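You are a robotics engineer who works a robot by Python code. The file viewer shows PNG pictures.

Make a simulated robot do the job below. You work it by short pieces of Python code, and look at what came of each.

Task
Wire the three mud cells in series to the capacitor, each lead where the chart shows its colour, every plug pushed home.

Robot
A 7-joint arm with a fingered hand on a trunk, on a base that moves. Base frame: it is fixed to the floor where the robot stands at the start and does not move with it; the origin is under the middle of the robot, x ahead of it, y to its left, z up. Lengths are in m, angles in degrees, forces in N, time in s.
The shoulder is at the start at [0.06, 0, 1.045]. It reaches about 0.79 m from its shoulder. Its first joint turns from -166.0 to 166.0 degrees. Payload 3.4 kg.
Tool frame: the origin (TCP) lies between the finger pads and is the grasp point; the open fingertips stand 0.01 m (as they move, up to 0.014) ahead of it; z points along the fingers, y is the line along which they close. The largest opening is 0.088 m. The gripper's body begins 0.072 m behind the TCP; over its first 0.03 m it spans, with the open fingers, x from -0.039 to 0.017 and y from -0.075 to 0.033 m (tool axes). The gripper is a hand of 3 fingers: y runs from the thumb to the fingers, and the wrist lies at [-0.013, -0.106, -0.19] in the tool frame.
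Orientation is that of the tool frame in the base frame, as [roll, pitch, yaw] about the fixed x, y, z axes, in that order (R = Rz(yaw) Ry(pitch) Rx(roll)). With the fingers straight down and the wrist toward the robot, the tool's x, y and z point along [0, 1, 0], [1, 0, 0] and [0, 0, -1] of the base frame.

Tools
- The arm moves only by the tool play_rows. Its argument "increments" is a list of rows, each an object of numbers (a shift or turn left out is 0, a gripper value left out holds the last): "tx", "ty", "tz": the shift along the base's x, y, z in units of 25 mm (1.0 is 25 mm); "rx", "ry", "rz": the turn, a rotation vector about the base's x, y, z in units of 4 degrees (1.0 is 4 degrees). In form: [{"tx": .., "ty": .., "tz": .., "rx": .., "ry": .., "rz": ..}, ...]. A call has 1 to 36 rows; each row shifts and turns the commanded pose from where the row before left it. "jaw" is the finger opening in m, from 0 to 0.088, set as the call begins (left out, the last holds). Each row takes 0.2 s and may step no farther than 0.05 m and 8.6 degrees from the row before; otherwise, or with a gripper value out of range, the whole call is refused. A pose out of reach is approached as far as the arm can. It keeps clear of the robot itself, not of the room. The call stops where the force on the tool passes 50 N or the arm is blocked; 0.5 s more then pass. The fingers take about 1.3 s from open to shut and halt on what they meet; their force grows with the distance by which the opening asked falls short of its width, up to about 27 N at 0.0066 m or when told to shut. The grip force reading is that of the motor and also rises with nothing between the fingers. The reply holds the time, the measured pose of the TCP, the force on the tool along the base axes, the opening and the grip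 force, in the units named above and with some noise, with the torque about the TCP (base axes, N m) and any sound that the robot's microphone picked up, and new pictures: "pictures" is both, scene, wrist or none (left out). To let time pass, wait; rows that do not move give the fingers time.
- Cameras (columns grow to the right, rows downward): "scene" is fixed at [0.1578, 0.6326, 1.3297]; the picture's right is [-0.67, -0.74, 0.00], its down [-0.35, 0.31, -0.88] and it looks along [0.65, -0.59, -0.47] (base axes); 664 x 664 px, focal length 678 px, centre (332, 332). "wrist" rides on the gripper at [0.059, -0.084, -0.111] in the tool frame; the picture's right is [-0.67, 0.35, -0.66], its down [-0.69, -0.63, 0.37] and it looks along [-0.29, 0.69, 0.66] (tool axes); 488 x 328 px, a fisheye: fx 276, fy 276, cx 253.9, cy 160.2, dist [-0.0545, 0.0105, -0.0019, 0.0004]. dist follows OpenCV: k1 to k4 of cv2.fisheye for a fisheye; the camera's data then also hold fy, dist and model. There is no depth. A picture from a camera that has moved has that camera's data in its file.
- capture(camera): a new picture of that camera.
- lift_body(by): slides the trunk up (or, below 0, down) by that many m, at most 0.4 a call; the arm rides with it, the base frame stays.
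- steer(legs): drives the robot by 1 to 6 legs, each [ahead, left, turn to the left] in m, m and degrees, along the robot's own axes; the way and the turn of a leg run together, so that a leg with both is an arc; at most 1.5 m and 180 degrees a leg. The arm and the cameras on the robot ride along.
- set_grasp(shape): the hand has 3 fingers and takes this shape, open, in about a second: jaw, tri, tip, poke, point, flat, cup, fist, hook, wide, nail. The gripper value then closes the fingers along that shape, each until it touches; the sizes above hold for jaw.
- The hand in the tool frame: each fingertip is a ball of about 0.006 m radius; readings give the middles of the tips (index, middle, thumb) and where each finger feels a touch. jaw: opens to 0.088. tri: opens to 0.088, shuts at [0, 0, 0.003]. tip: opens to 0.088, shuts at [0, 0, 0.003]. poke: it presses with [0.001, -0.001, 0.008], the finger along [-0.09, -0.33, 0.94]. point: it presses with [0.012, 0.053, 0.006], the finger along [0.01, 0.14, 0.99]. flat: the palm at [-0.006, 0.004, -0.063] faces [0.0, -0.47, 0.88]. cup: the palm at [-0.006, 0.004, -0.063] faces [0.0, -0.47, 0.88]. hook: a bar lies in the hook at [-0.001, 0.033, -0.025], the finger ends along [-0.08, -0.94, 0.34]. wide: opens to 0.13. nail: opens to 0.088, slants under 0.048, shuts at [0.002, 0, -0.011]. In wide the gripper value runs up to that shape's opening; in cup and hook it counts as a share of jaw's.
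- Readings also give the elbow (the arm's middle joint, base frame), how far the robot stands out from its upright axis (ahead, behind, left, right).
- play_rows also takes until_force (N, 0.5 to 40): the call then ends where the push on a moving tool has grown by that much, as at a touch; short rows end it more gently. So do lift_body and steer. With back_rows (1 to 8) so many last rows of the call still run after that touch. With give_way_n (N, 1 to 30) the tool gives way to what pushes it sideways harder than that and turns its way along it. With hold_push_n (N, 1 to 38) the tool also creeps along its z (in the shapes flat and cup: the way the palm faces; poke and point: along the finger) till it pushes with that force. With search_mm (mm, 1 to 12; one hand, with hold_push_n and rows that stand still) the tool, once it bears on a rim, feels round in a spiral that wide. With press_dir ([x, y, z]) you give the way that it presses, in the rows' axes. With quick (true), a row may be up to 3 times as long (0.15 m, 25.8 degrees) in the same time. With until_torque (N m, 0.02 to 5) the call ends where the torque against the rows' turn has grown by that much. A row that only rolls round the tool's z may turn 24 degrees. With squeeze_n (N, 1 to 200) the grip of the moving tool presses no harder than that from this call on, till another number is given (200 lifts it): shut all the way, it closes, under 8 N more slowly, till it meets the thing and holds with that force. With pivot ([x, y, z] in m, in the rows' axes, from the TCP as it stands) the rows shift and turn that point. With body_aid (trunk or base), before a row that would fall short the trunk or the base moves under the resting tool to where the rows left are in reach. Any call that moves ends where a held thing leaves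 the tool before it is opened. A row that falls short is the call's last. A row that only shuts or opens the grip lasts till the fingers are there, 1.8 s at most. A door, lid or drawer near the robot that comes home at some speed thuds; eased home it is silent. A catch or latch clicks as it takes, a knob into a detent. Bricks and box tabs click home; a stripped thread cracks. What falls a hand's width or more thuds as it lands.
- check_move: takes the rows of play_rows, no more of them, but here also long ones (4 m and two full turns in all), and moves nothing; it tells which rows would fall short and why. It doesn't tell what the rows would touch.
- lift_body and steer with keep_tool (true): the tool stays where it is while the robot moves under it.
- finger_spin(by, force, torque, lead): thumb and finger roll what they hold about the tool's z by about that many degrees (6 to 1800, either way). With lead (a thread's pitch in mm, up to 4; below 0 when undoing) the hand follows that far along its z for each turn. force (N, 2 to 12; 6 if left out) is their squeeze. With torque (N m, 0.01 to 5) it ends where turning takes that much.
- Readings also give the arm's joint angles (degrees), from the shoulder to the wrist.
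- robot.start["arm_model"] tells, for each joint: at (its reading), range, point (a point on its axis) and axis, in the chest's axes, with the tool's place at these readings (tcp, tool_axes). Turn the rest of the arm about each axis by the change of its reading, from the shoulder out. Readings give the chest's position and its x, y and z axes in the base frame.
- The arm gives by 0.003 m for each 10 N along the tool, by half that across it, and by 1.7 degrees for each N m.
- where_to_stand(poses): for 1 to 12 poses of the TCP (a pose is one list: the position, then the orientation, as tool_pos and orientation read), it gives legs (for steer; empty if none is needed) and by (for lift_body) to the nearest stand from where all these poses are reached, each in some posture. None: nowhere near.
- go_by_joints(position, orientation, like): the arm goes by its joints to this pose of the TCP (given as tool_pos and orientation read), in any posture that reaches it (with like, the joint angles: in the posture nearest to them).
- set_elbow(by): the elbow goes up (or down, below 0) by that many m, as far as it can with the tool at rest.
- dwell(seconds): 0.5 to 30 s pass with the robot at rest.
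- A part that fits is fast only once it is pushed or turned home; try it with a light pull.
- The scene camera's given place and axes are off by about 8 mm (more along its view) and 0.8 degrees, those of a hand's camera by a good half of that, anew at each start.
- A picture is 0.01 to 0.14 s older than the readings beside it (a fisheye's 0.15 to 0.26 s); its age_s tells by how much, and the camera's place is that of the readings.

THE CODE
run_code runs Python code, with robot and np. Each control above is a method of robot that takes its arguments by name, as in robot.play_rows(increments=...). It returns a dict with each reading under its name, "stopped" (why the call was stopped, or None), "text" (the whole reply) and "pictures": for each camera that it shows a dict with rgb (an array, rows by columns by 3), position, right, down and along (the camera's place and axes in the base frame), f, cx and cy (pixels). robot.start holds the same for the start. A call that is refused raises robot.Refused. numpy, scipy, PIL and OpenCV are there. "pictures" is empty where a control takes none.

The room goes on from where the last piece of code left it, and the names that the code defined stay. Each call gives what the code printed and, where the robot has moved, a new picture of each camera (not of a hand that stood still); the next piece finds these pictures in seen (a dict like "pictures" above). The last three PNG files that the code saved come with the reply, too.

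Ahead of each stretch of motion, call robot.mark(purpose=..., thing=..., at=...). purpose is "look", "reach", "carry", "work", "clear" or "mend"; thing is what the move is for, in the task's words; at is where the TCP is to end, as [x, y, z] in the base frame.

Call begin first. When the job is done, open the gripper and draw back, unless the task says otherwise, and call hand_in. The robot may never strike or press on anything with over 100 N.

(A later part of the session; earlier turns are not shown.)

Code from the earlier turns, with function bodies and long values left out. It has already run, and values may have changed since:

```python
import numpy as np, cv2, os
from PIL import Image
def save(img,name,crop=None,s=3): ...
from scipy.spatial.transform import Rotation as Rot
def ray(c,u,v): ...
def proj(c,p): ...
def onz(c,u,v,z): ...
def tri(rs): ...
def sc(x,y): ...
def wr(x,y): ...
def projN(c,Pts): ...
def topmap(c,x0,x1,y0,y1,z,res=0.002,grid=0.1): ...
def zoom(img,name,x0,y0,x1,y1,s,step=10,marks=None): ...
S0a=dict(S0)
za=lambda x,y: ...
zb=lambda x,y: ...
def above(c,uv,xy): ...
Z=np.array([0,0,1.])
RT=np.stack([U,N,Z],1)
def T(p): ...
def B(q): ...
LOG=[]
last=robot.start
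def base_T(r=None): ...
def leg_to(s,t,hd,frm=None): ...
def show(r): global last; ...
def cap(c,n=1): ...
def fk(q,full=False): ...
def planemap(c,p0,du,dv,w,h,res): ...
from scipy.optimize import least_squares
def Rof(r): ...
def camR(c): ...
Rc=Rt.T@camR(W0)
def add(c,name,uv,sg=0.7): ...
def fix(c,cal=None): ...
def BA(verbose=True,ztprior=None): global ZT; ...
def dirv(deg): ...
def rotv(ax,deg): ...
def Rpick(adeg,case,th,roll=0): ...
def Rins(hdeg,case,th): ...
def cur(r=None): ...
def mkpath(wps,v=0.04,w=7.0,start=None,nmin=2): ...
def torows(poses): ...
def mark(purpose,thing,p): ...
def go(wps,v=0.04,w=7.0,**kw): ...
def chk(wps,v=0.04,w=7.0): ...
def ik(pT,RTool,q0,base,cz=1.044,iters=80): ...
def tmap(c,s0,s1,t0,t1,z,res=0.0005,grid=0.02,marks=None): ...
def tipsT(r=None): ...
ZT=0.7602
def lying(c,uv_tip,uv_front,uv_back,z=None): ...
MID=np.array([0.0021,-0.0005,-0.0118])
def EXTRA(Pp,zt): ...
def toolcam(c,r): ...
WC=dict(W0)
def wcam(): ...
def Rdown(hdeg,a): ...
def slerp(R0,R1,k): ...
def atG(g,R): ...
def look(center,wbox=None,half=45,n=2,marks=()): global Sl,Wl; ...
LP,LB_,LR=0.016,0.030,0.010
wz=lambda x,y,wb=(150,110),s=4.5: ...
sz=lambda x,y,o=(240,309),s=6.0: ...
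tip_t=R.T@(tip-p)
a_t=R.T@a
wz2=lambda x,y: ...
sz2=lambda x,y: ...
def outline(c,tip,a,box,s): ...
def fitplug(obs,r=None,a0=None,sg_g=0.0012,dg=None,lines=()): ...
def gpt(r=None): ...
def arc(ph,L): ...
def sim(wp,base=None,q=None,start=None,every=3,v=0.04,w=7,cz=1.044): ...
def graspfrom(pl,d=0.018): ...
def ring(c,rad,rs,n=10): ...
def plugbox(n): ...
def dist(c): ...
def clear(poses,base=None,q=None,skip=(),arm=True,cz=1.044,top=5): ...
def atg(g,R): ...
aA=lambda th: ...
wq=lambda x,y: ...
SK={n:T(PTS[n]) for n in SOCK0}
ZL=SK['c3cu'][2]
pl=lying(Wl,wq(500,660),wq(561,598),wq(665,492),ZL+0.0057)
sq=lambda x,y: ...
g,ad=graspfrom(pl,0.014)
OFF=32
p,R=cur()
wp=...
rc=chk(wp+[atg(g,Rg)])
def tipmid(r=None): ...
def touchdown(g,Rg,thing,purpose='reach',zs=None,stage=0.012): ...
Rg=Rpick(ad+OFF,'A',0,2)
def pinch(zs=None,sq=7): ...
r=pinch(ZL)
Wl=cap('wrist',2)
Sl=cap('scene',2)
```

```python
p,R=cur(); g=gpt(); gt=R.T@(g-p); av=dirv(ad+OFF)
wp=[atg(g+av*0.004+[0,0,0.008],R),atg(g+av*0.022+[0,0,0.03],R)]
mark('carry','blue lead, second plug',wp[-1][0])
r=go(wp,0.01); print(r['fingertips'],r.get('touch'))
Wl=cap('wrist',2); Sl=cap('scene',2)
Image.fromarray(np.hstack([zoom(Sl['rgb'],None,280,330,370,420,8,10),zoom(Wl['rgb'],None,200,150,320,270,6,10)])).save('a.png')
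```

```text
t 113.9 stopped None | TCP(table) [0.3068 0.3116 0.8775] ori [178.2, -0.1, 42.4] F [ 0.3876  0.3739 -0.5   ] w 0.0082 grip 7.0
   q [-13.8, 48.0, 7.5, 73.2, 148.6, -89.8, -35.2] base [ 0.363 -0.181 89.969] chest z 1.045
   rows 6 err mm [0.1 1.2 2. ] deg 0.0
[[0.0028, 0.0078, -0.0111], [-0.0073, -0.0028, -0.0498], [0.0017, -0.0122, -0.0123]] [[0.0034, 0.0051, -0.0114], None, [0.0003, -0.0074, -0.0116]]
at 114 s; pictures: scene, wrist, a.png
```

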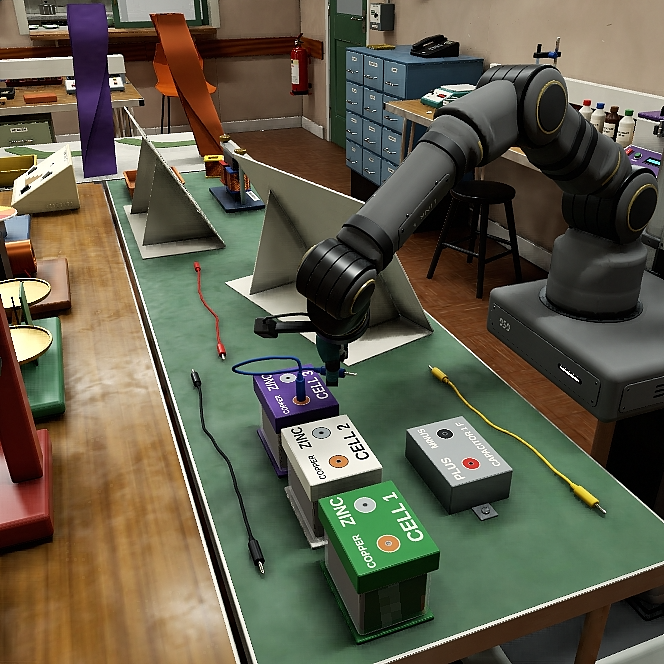

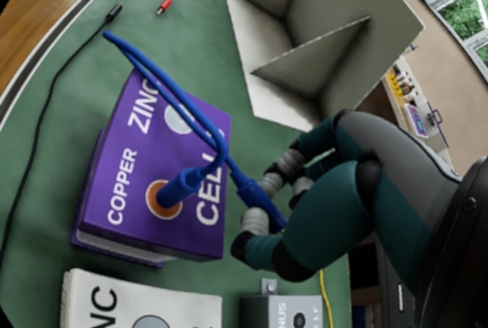

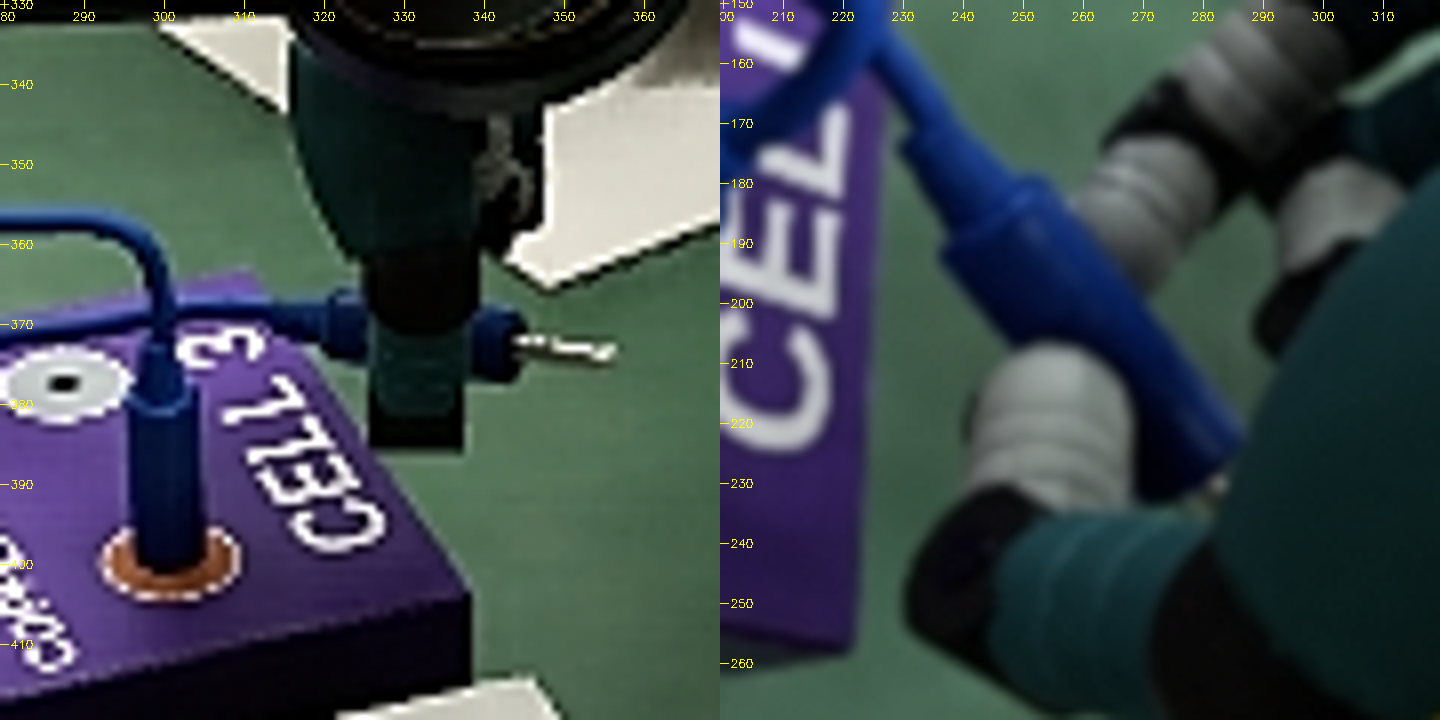

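```python
p,R=cur(); g=gpt(); gt=R.T@(g-p); S=SK['c2zn']
Rf=Rdown(108,aA(8))
wp=[atg([0.295,0.305,0.925],slerp(R,Rf,0.25)),atg([0.265,0.315,0.94],slerp(R,Rf,0.6)),atg([0.243,0.34,0.928],slerp(R,Rf,0.92)),atg(S+[0,0,0.034+0.016],Rf)]
sim(wp,v=0.02,w=6); clear(mkpath(wp,0.02,6)); clear([atg(S+[0,0,0.026],Rf)]); rc=chk(wp,0.02,6)
```

```text
0 [-14.  47.   8.  75. 149. -90. -35.] err 0.0001 0.0 elbow [0.31 0.09 1.2 ] wrist [0.2   0.348 1.064] cam [0.248 0.409 0.995]
3 [-20.  35.   3.  90. 146. -77. -29.] err 0.0 0.0 elbow [0.3  0.05 1.24] wrist [0.193 0.298 1.088] cam [0.236 0.376 1.032]
6 [-34.  24.  -9. 106. 139. -61. -17.] err 0.0 0.0 elbow [ 0.29 -0.    1.27] wrist [0.185 0.235 1.094] cam [0.218 0.329 1.062]
9 [-48.  21. -19. 117. 122. -50.   3.] err 0.0 0.0 elbow [ 0.28 -0.03  1.28] wrist [0.178 0.187 1.075] cam [0.199 0.289 1.071]
12 [-59.  25. -26. 124.  97. -45.  34.] err 0.0 0.0 elbow [ 0.25 -0.04  1.27] wrist [0.179 0.154 1.033] cam [0.188 0.255 1.057]
15 [-62.  36. -30. 126.  72. -51.  67.] err 0.0 0.0 elbow [ 0.21 -0.02  1.24] wrist [0.187 0.143 0.974] cam [0.184 0.234 1.025]
18 [-60.  50. -29. 120.  63. -58.  84.] err 0.0 0.0 elbow [0.18 0.   1.19] wrist [0.193 0.153 0.915] cam [0.183 0.233 0.98 ]
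clear: [(('fing', 'p_c3cu'), 13, 17), (('thumb', 'c3'), 25, 0), (('thumb', 'c2'), 26, 0), (('fing', 'c3'), 27, 18), (('thumb', 'p_c3cu'), 27, 0)] ik err 0.0001 q [-60.  50. -29. 120.  63. -58.  84.]
clear: [(('fing', 'c3'), 3, 0), (('palm', 'c3'), 6, 0), (('palm', 'c2'), 7, 0), (('fing', 'c2'), 8, 0), (('fing', 'p_c3cu'), 8, 0)] ik err 0.0 q [-84.  74. -51. 118.  76. -36.  97.]
18 every row is in reach
fingertips at the last pose, as now bent (base frame): [[0.661, 0.196, 0.906], [0.648, 0.157, 0.901], [0.641, 0.196, 0.905]]
at 114 s; pictures: scene, wrist
```

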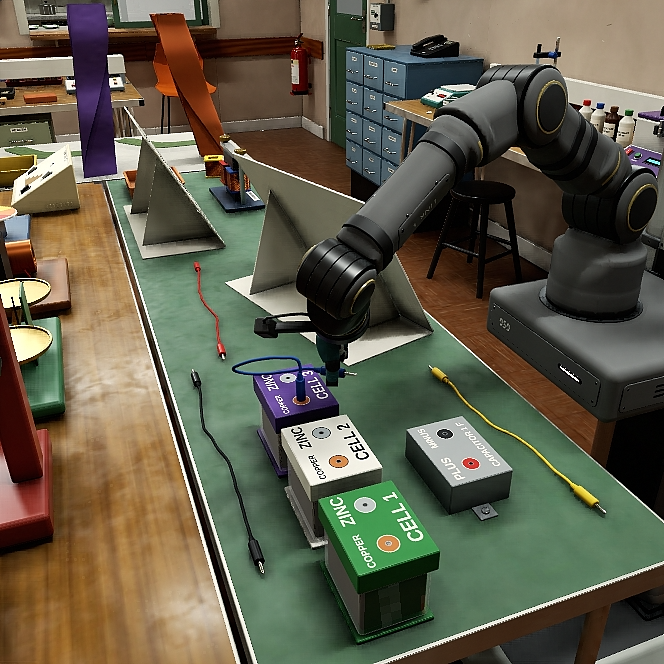

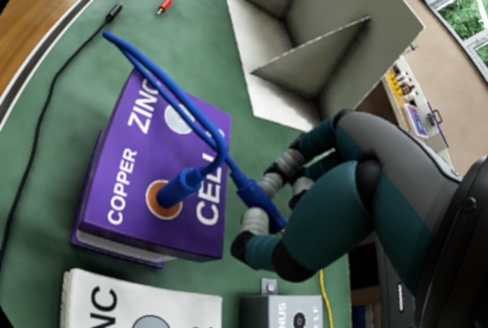

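```python
mark('carry','blue lead, second plug',wp[-1][0])
r=go(wp,0.02,6); print(r['fingertips'],r.get('touch'))
look(S,(200,150,340,290),half=45)
```

```text
t 117.8 stopped None | TCP(table) [0.2362 0.367  0.8999] ori [-180.0, -81.9, 85.6] F [ 0.4459 -0.0343 -0.2   ] w 0.0064 grip 6.9
   q [-36.9, 45.3, -5.8, 119.1, 55.5, -70.9, 74.6] base [ 0.363 -0.181 89.969] chest z 1.0446
   rows 18 err mm [-1.1 -1.2  0.9] deg 0.25
[[0.003, 0.0085, -0.0099], [-0.0073, -0.0028, -0.0498], [0.0017, -0.0122, -0.0123]] [[0.0031, 0.0036, -0.0098], None, [0.0011, -0.0084, -0.0115]]
scene crop 275 364 8.0 wrist crop (200, 150, 340, 290) 5.142857142857143
at 118 s; pictures: scene, wrist, a.png
```

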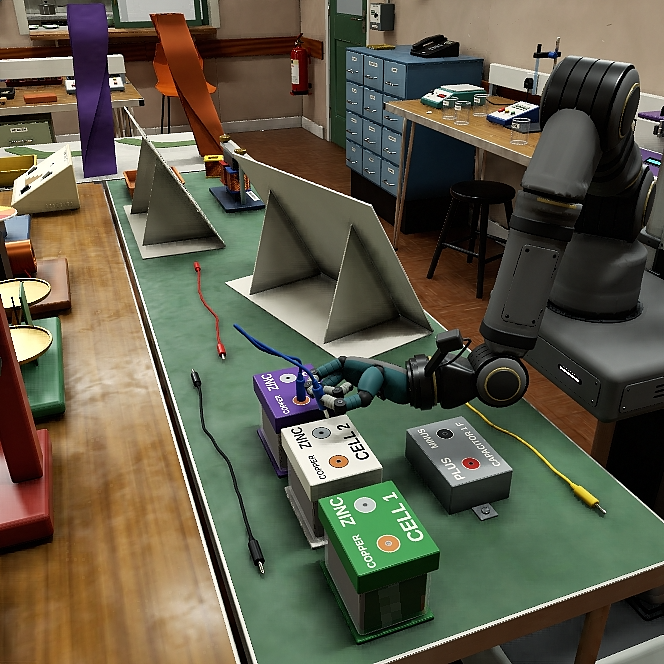

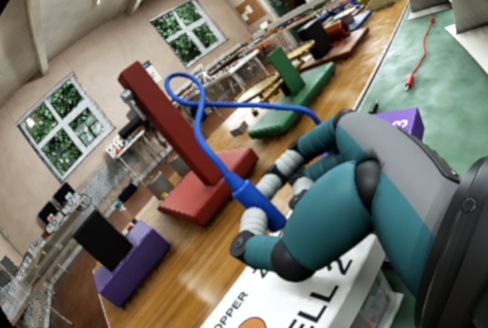

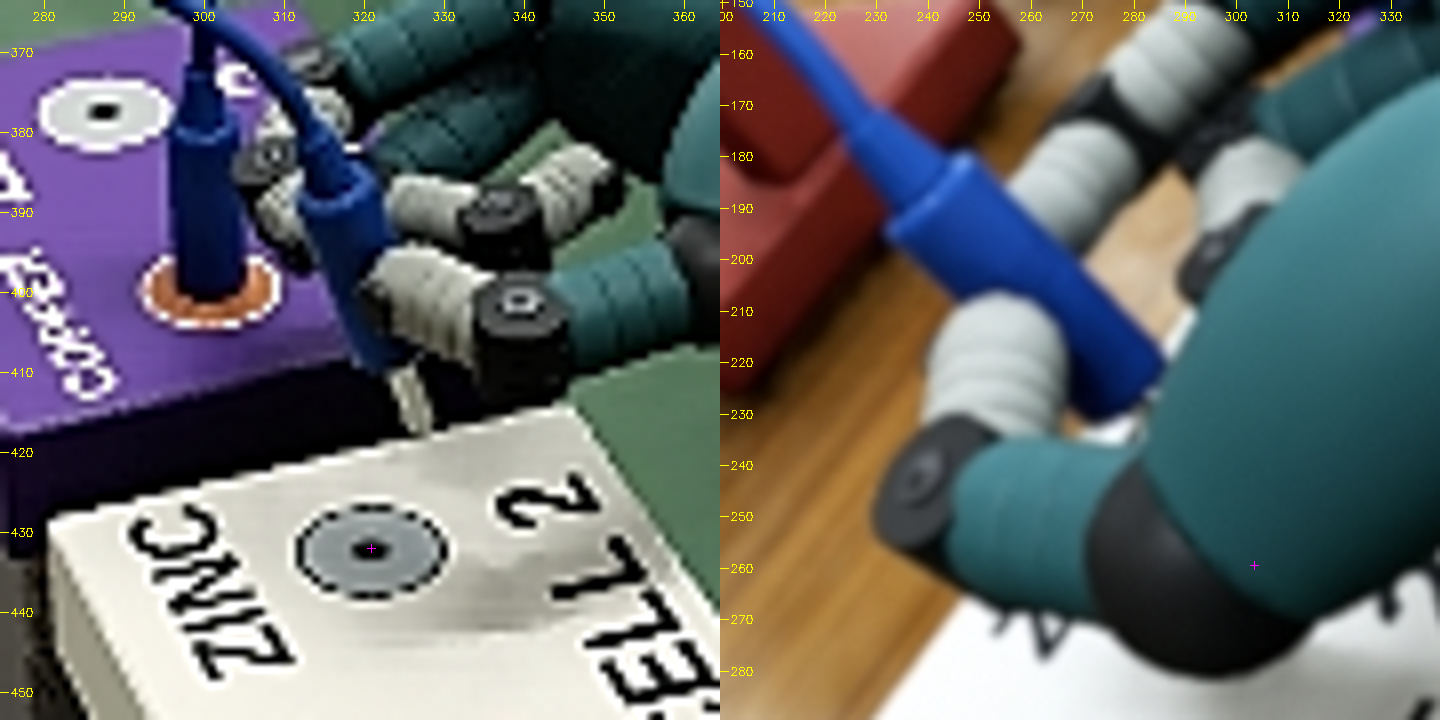

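```python
LP=0.0165
sz3=lambda x,y:sz(x,y,(275,364),8); wz3=lambda x,y:wz(x,y,(200,150),5.142857)
tip,a=fitplug([(Sl,0,*sz3(424,436),0.4),(Sl,LP,*sz3(395,358),0.8),(Sl,LP+LB_,*sz3(339,184),0.5),(Wl,LP+LB_,*wz3(930,196),0.5),(Wl,LP,*wz3(1131,384),0.7),(Wl,LP+LB_+LR,*wz3(860,128),0.8)])
Image.fromarray(np.hstack([outline(Sl,tip,a,(290,375,355,440),11),outline(Wl,tip,a,(205,150,315,260),6.5)])).save('a.png')
print('tip-socket',(tip-S)*1e3)
```

```text
tip [0.2369 0.3466 0.8731] +- [0.5 0.4 0.2] axis [-0.0271 -0.2586 -0.9656] tilt 15.1 tool axis [-0.9895 -0.1047 -0.0996] grasp at 0.0321 res [-1.1 -1.7 -0.7 -2.3 -1.3 -1.2  0.3  0.7  0.4  3.  -0.  -0.4 -0.1  1.2 -0.3 -0. ]
tip-socket [ 0.4155 -7.8734 18.4534]
at 118 s; pictures: a.png
```

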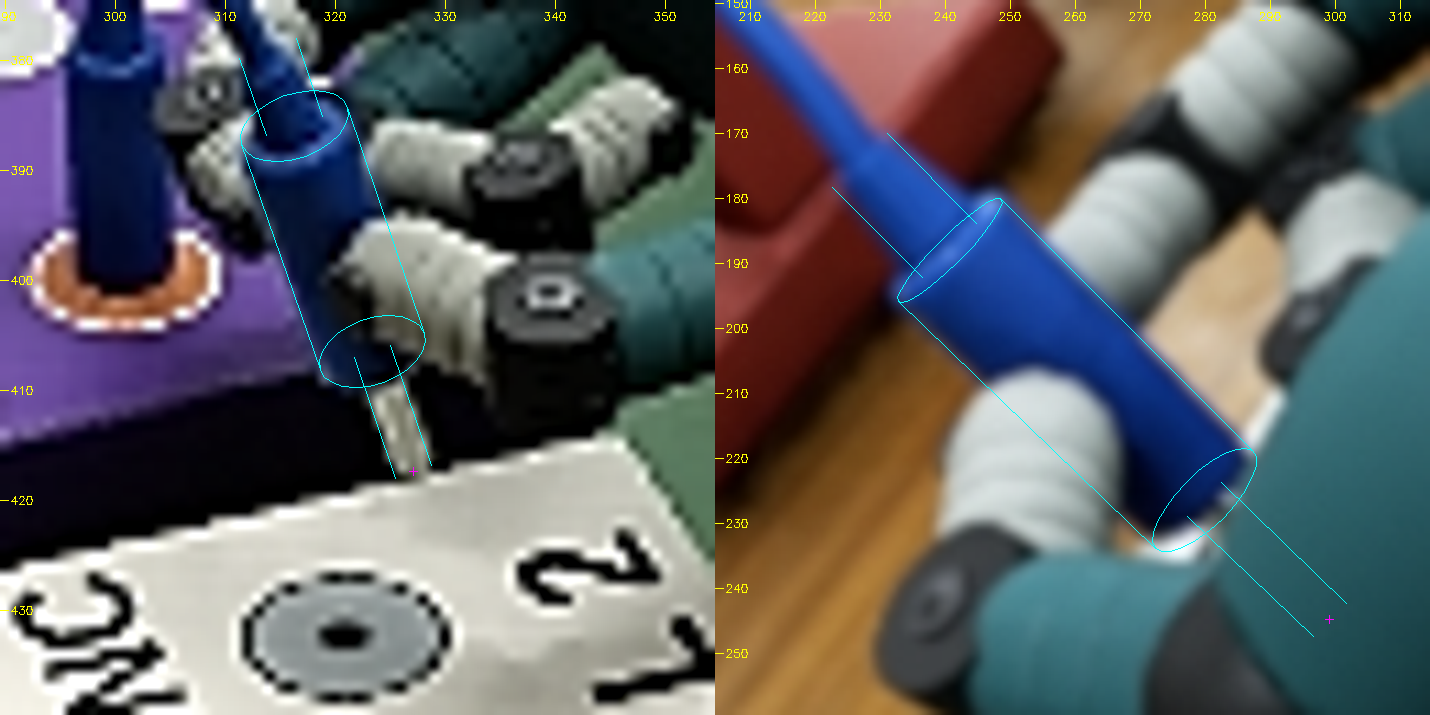

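```python
def hold(tip,a):
    global tip_t,a_t
    p,R=cur(); tip_t=R.T@(tip-p); a_t=R.T@a
def tipnow():
    p,R=cur(); return p+R@tip_t,R@a_t
def over(S,h,thing,Rn=None):
    p,R=cur(); Rn=R if Rn is None else Rn
    tgt=S+[0,0,h]-Rn@(tip_t-a_t*0.002); d=tgt-p
    mark('carry',thing,tgt)
    ks=[(0.5,0.25),(0.9,0.6),(1,0.88),(1,1)] if np.linalg.norm(d)>0.006 else [(0.6,0.5),(1,1)]
    r=robot.play_rows(increments=torows([(p,R)]+[(p+d*[k,k,kz],slerp(R,Rn,k)) for k,kz in ks])); show(r)
    t_,a_=tipnow(); print('  ball-socket (by reading)',((t_-a_*0.002-S)*1e3).round(1))
def overlay(S,tip,a,sb=None,wb=(205,150,315,260)):
    u,v=proj(fix(Sl),B(S)); sb=sb or (int(u)-30,int(v)-48,int(u)+30,int(v)+12)
    A=outline(Sl,tip,a,sb,720//(sb[3]-sb[1])); Bm=outline(Wl,tip,a,wb,720/(wb[3]-wb[1])); h=min(len(A),len(Bm))
    Image.fromarray(np.hstack([A[:h],Bm[:h]])).save('a.png'); print('scene box',sb,720//(sb[3]-sb[1]),'wrist box',wb,720/(wb[3]-wb[1]))
    global SB,WB; SB,WB=sb,wb
def so(x,y): s=720//(SB[3]-SB[1]); return (SB[0]+x/s-.5,SB[1]+y/s-.5)
def wo(x,y): s=720/(WB[3]-WB[1]); return (WB[0]+(x-720)/s-.5,WB[1]+y/s-.5)
def snap(n=2):
    global Wl,Sl
    Wl=cap('wrist',n); Sl=cap('scene',n); LOG.append((Wl,Sl,last))
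hold(tip,a); over(S,0.005,'blue lead, second plug'); snap(); overlay(S,*tipnow())
```

```text
t 119.7 stopped None | TCP(table) [0.2354 0.3743 0.8853] ori [179.9, -81.8, 85.5] F [-0.0241  0.8541  0.    ] w 0.0068 grip 7.1
   q [-36.3, 48.9, -5.9, 116.3, 55.0, -71.0, 75.4] base [ 0.363 -0.181 89.969] chest z 1.0446
  ball-socket (by reading) [-0.4 -0.2  5.8]
scene box (290, 384, 350, 444) 12 wrist box (205, 150, 315, 260) 6.545454545454546
at 120 s; pictures: scene, wrist, a.png
```

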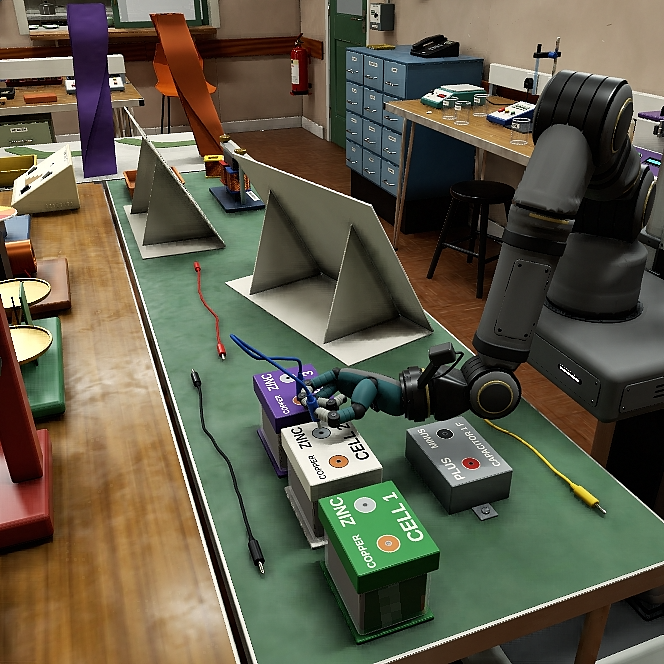

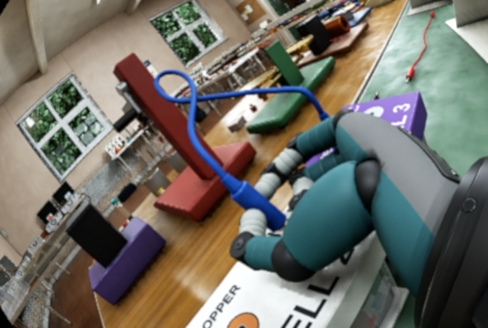

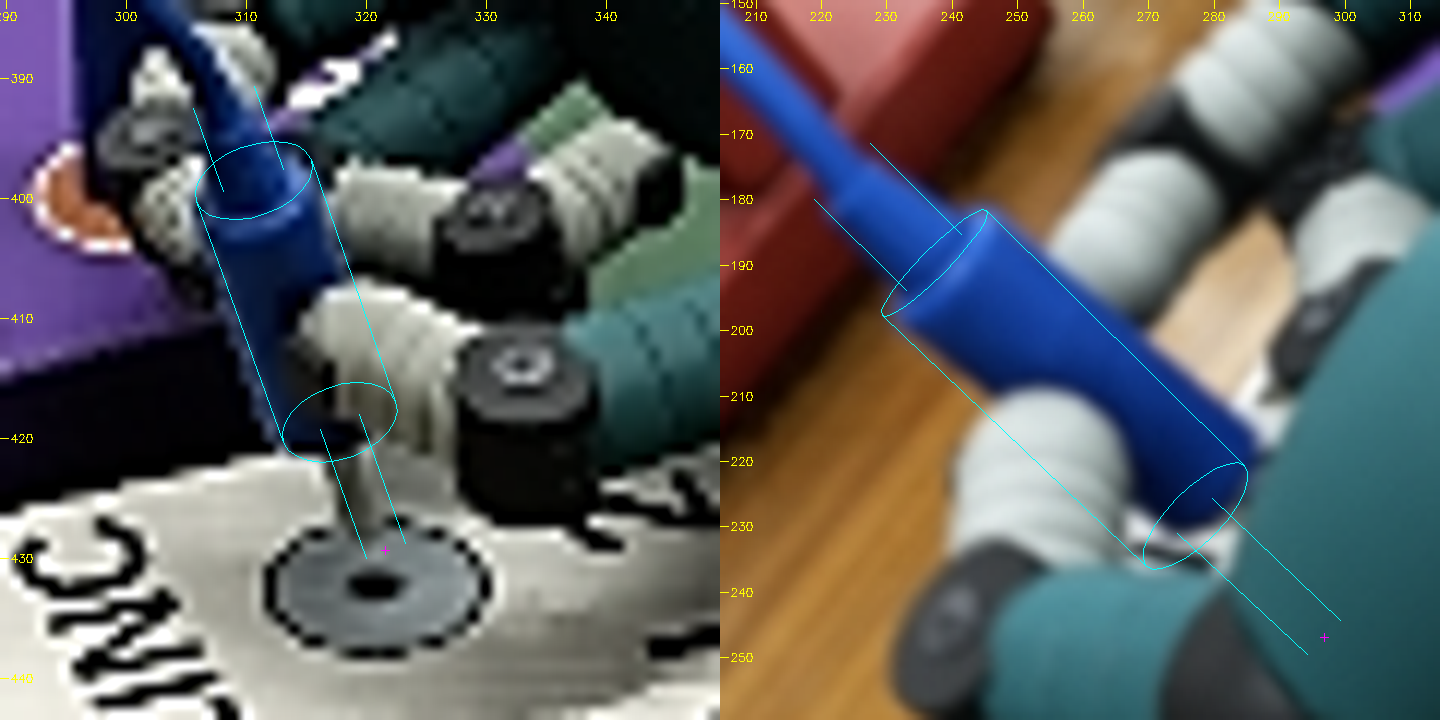

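```python
for w_,s_,r_ in LOG:
    Rt_=Rof(r_); print((Rt_.T@(w_['position']-np.array(r_['tool_pos']))*1e3).round(1),np.degrees(Rot.from_matrix(Rc.T@Rt_.T@camR(w_)).as_rotvec()).round(2))
for i in range(4):
    c=robot.capture(camera='wrist'); print(c.keys() if i==0 else '',c['pictures']['wrist']['position'])
```

```text
[  58.9  -85.2 -111. ] [ 0.04 -0.01 -0.08]
[  57.   -85.7 -110.2] [ 0.07 -0.04 -0.03]
[  60.   -85.  -110.8] [-0.02  0.1  -0.11]
[  60.9  -85.  -111.3] [ 0.11  0.1  -0.01]
[  58.3  -85.  -109.3] [ 0.02  0.2  -0.06]
[  58.9  -83.9 -110.3] [ 0.15 -0.1  -0.08]
[  60.4  -85.1 -110.8] [-0.   -0.04  0.  ]
[  59.3  -84.9 -110. ] [-0.08  0.14  0.  ]
[  57.8  -85.4 -110.3] [-0.06  0.03 -0.12]
[  59.5  -85.7 -111.7] [ 0.15  0.18 -0.02]
[  58.4  -83.  -112.1] [-0.04  0.06  0.05]
dict_keys(['stopped', 'text', 'taken', 'pictures']) [0.5656 0.1186 0.9591]
 [0.5656 0.1186 0.9592]
 [0.5656 0.1186 0.9592]
 [0.5656 0.1186 0.9591]
at 124 s; pictures: none, as the robot has not moved
```

```python
pc=np.array([0.059,-0.0849,-0.1107]); WC['position']=pc
snap(4)
def gam(im,g=0.6): return (255*(im/255.)**g).astype(np.uint8)
def pinview(S,ref=None,half=14):
    ref=S0a if ref is None else ref
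    u,v=proj(fix(Sl),B(S)); sb=(int(u)-half,int(v)-2*half+6,int(u)+half,int(v)+6+2); s=720//(sb[3]-sb[1])
    A=zoom(gam(Sl['rgb']),None,*sb,s,5); Bq=zoom(gam(ref['rgb']),None,*sb,s,5,[(u,v)])
    Image.fromarray(np.hstack([A,Bq])).save('b.png'); print('pin box',sb,s,'socket px',u,v)
    global PB; PB=(sb,s)
def po(x,y): sb,s=PB; return (sb[0]+x/s-.5,sb[1]+y/s-.5)
pinview(S)
Image.fromarray(np.hstack([zoom(gam(Sl['rgb']),None,*SB,12,10),zoom(gam(Wl['rgb']),None,*WB,720/110,10)[:720]])).save('a.png')
```

```text
pin box (306, 410, 334, 440) 24 socket px 320.96896985335854 432.0176924046574
at 129 s; pictures: b.png, a.png
```

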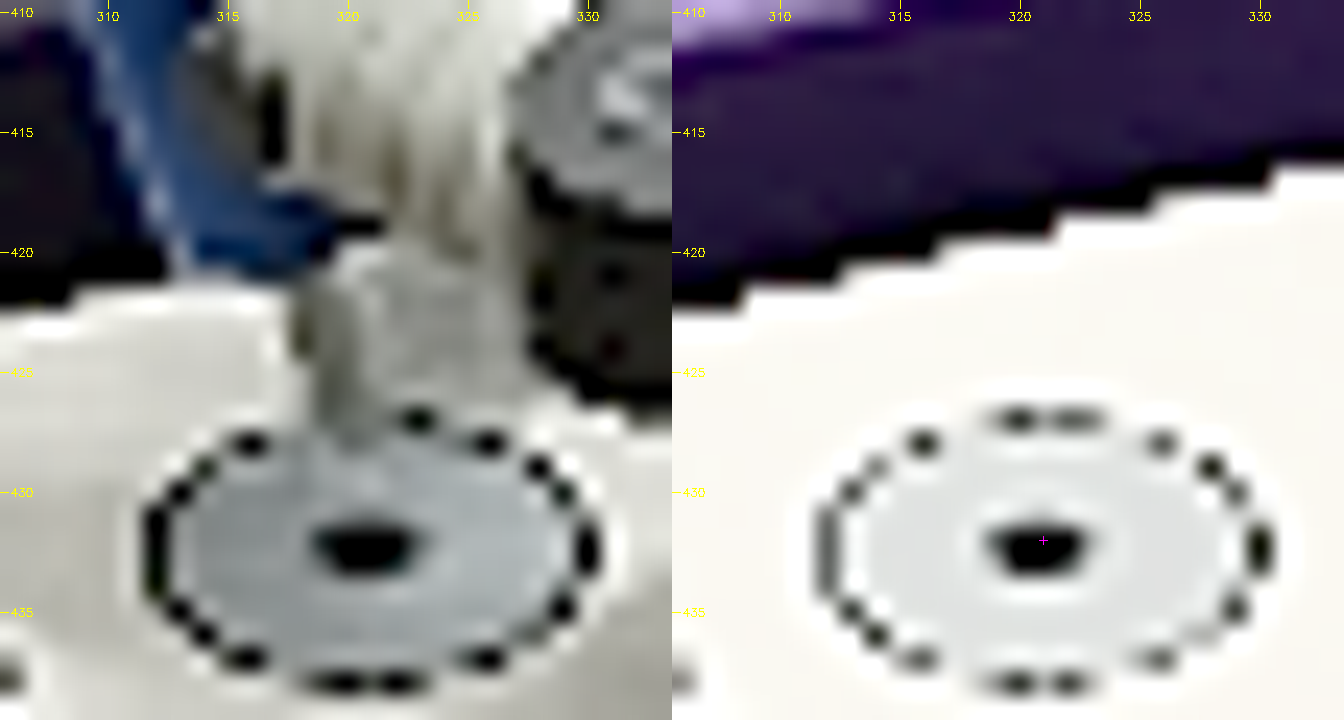

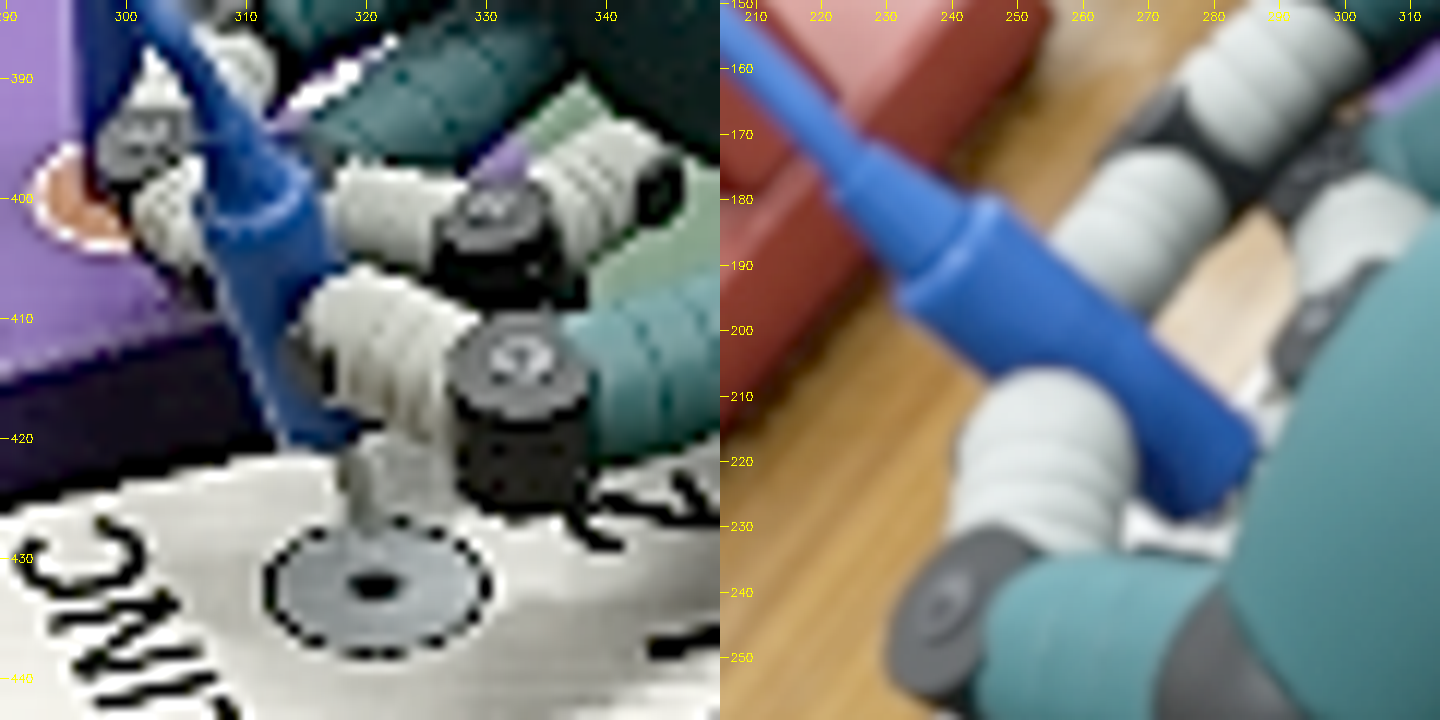

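```python
tip,a=fitplug([(Sl,0,320.5,428.2,0.4),(Sl,LP+LB_,*so(252,196),0.5),(Wl,LP+LB_,*wo(948,256),0.5),(Wl,LP,*wo(1217,473),0.7),(Wl,LP+LB_+LR,*wo(856,166),0.8)],lines=[(Sl,*po(322,310),0.4)],a0=a)
hold(tip,a); ball=tip-a*0.002; print('ball-socket',(ball-S)*1e3)
def enter(S,tip,a,thing,depth=0.0045,frac=1.0):
    p,R=cur(); ball=tip-a*0.002; g=gpt(); L=(ball-g)@a; d=S-ball
    ph0=np.degrees(np.arccos(-a[2])); hz=-a*[1,1,0]; hz/=max(np.linalg.norm(hz),1e-6)
    def arc(ph,l): return S+l*(hz*np.sin(np.radians(ph))+Z*np.cos(np.radians(ph)))
    base=p-arc(ph0,L)+d
    poses=[(p,R),(p+d*[1,1,0]+[0,0,min(0,d[2]+0.0035)],R),(p+d+[0,0,0.0017],R),(p+d,R)]
    for k,dl in [(0.1,0.001),(0.35,0.002),(0.65,0.0028),(0.9,0.0036),(1,depth)]:
        poses.append((base+arc(ph0*(1-k*frac),L-dl),R))
    poses+= [poses[-1]]*2
    mark('work',thing,poses[-1][0])
    r=robot.play_rows(increments=torows(poses)); show(r); print('  mean F',RT.T@r.get('mean force'),'g-S',((gpt()-S)*1e3).round(1),r['fingertips'],r.get('touch'))
    return r
if np.linalg.norm((ball-S)[:2])<0.003:
    r=enter(S,tip,a,'blue lead plug into cell 2 zinc'); snap(1)
    Image.fromarray(np.hstack([zoom(gam(Sl['rgb']),None,*SB,12,10),zoom(gam(Wl['rgb']),None,*WB,720/110,10)[:720]])).save('a.png')
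```

```text
tip [0.2406 0.3537 0.858 ] +- [0.5 0.3 0.2] axis [ 0.0399 -0.2664 -0.963 ] tilt 15.6 tool axis [-0.9911 -0.0426 -0.1259] grasp at 0.0326 res [-0.4 -1.5 -0.9 -2.9  0.1 -0.1  0.8  3.3 -0.8  1.  -2.9  1.1 -0.4 -0.  -0.9]
ball-socket [ 4.0061 -0.2151  5.2539]
at 129 s; pictures: none, as the robot has not moved
```

```python
ims=[]
for i in range(4):
    r=robot.dwell(seconds=0.5); last=r; print(r['t'],r['width'],r['grip_force'],r['fingertips'][0],r['fingertips'][2],T(r['tool_pos']))
    snap(1); ims.append(np.vstack([zoom(gam(Wl['rgb']),None,215,165,295,245,4.5,10),zoom(gam(Sl['rgb']),None,300,396,340,436,9,10)]))
Image.fromarray(np.hstack(ims)).save('a.png')
```

```text
132.5 0.0071 7.1 [0.0032, 0.0078, -0.0111] [0.0021, -0.0117, -0.0118] [0.2353 0.3742 0.8854]
133.5 0.0071 7.6 [0.0031, 0.007, -0.0107] [0.0021, -0.0117, -0.0118] [0.2353 0.3742 0.8854]
134.5 0.0071 6.9 [0.0031, 0.007, -0.0107] [0.0007, -0.0117, -0.0119] [0.2353 0.3742 0.8854]
135.5 0.0071 6.4 [0.0031, 0.007, -0.0107] [0.0007, -0.0117, -0.0119] [0.2353 0.3742 0.8854]
at 136 s; pictures: scene, wrist, a.png
```

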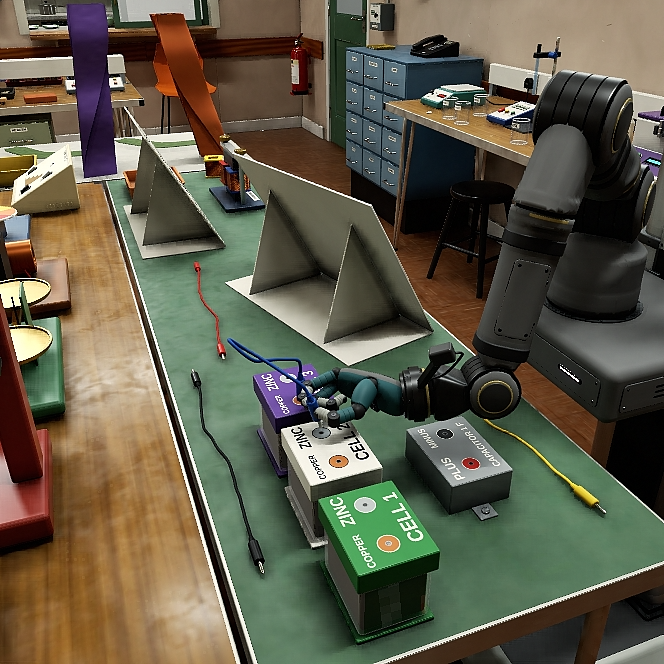

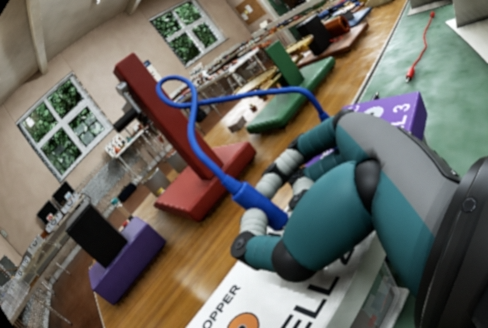

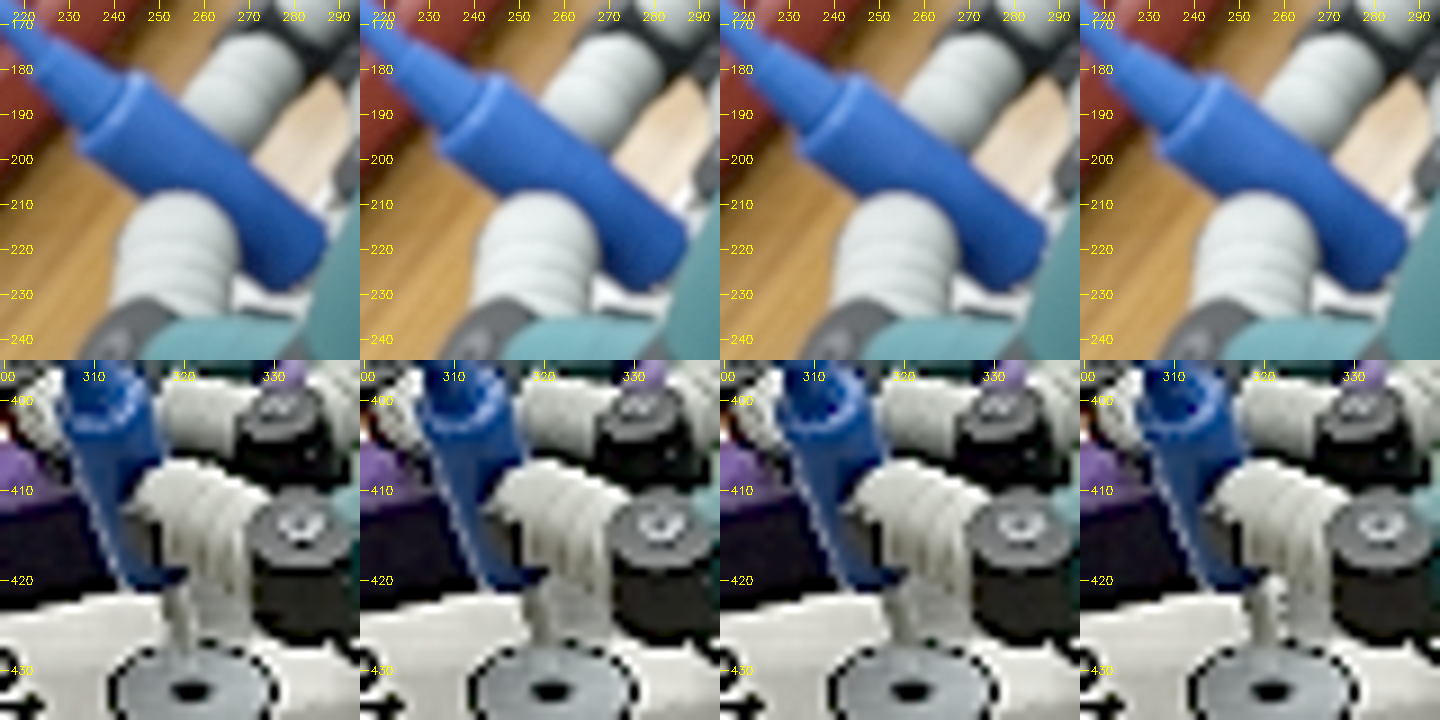

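```python
def fitplug(obs,r=None,a0=None,sg_g=0.001,dg=None,lines=(),sg_h=0.0009):
    r=r or last; p,R=cur(r); ft=np.array(r['fingertips']); gt_=(ft[0]+ft[2])/2
    ws=[o[0] for o in list(obs)+list(lines) if o[0].get('model')=='fisheye']
    if ws: p=(p+T(ws[0]['position'])-R@pc)/2
    g0=p+R@gt_; a0=np.array([0,0,-1.]) if a0 is None else a0
    wc=wcam(); cs={id(o[0]):fix(o[0]) for o in list(obs)+list(lines)}
    def pr(c,P,dh):
        return proj(wc,R.T@(P-p-dh)) if c.get('model')=='fisheye' else proj(cs[id(c)],B(P))
    def res(x):
        tip=x[:3]; a=x[3:6]/np.linalg.norm(x[3:6]); dh=x[6:9]; e=g0+dh-tip; d=-e@a
        rr=[(pr(c,tip-a*l,dh)-[u,v])/sg for c,l,u,v,sg in obs]+[(e+a*d)/sg_g,[(np.linalg.norm(x[3:6])-1)*100],dh/sg_h]
        if dg: rr.append([(d-dg)/0.0008])
        for c,u,v,sg in lines:
            A=pr(c,tip,dh); Bq=pr(c,tip-a*0.046,dh); n=(Bq-A)[::-1]*[1,-1]; n/=np.linalg.norm(n); rr.append([(np.array([u,v])-A)@n/sg])
        return np.concatenate(rr)
    s=least_squares(res,np.r_[g0+a0*0.033,a0,0,0,0],x_scale=[.001]*3+[.03]*3+[.001]*3)
    tip=s.x[:3]; a=s.x[3:6]/np.linalg.norm(s.x[3:6]); sd=np.sqrt(np.diag(np.linalg.inv(s.jac.T@s.jac)))
    global GFIT; GFIT=g0+s.x[6:9]
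    print('tip',tip,'+-',(sd[:3]*1e3).round(1),'axis',a,'tilt',round(np.degrees(np.arccos(-a[2])),1),'tool axis',R.T@a,'grasp at',round((tip-GFIT)@a,4),'dh',(s.x[6:9]*1e3).round(1),'res',s.fun.round(1))
    return tip,a
tip,a=fitplug([(Sl,0,320.6,427.8,0.5),(Sl,LP+LB_,309.7,400.3,0.5),(Wl,LP+LB_,238.9,190.5,0.5),(Wl,LP,280.7,222.3,0.7),(Wl,LP+LB_+LR,221.8,178.3,1.5)],a0=a)
hold(tip,a); ball=tip-a*0.002; print('ball-socket',(ball-S)*1e3)
overlay(S,tip,a)
```

```text
tip [0.2406 0.3537 0.8578] +- [0.9 0.6 0.6] axis [ 0.0909 -0.2866 -0.9537] tilt 17.5 tool axis [-0.9869 -0.0001 -0.1615] grasp at 0.0319 dh [-0.4 -0.3 -0.5] res [-0.6 -0.1  0.3 -0.3 -1.2 -0.5  1.5  1.2  0.7 -0.  -0.7 -0.5  0.1  0.  -0.5 -0.4 -0.5]
ball-socket [ 3.9673 -0.1033  4.9675]
scene box (290, 384, 350, 444) 12 wrist box (205, 150, 315, 260) 6.545454545454546
at 136 s; pictures: a.png
```

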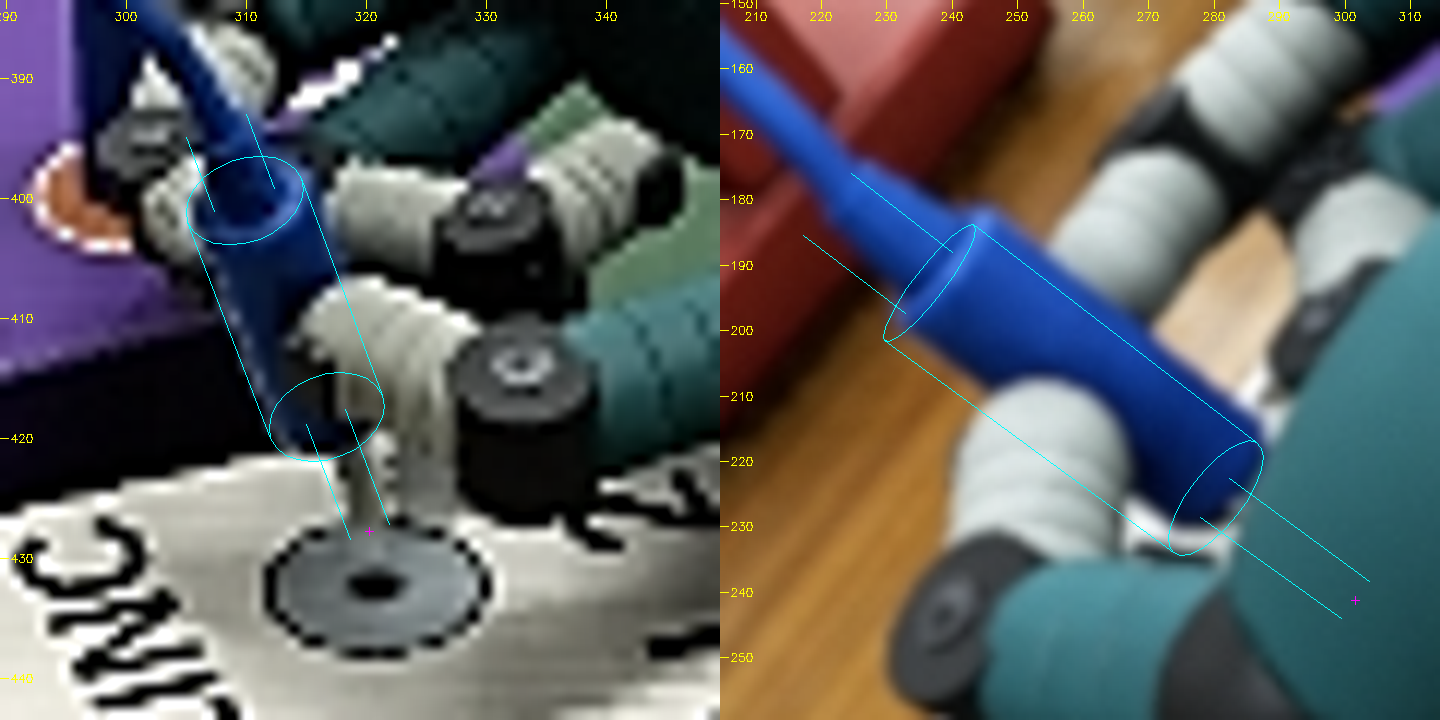

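```python
p,R=cur(); d=S+[0,0,0.0005]-ball+[0.0002,0.0007,0]
mark('work','blue lead plug into cell 2 zinc',p+d)
poses=[(p,R),(p+d*[0.6,0.6,0.05],R),(p+d*[1,1,0.3],R),(p+d*[1,1,0.7],R),(p+d,R),(p+d,R),(p+d,R)]
r=robot.play_rows(increments=torows(poses)); show(r); print(RT.T@r.get('mean force'),(cur()[0]-p)*1e3,d*1e3)
snap(1); pinview(S); overlay(S,tip+d,a)
```

```text
t 137.2 stopped None | TCP(table) [0.2315 0.3744 0.8814] ori [179.9, -81.8, 85.5] F [-0.367  -0.6894 -0.1   ] w 0.0064 grip 6.7
   q [-36.4, 50.0, -5.6, 115.1, 55.4, -71.1, 75.2] base [ 0.363 -0.181 89.969] chest z 1.0446
[-0.3011 -0.533  -0.01  ] [-3.845  0.161 -4.   ] [-3.7673  0.8033 -4.4675]
pin box (306, 410, 334, 440) 24 socket px 320.96896985335854 432.0176924046574
scene box (290, 384, 350, 444) 12 wrist box (205, 150, 315, 260) 6.545454545454546
at 137 s; pictures: scene, wrist, b.png, a.png
```

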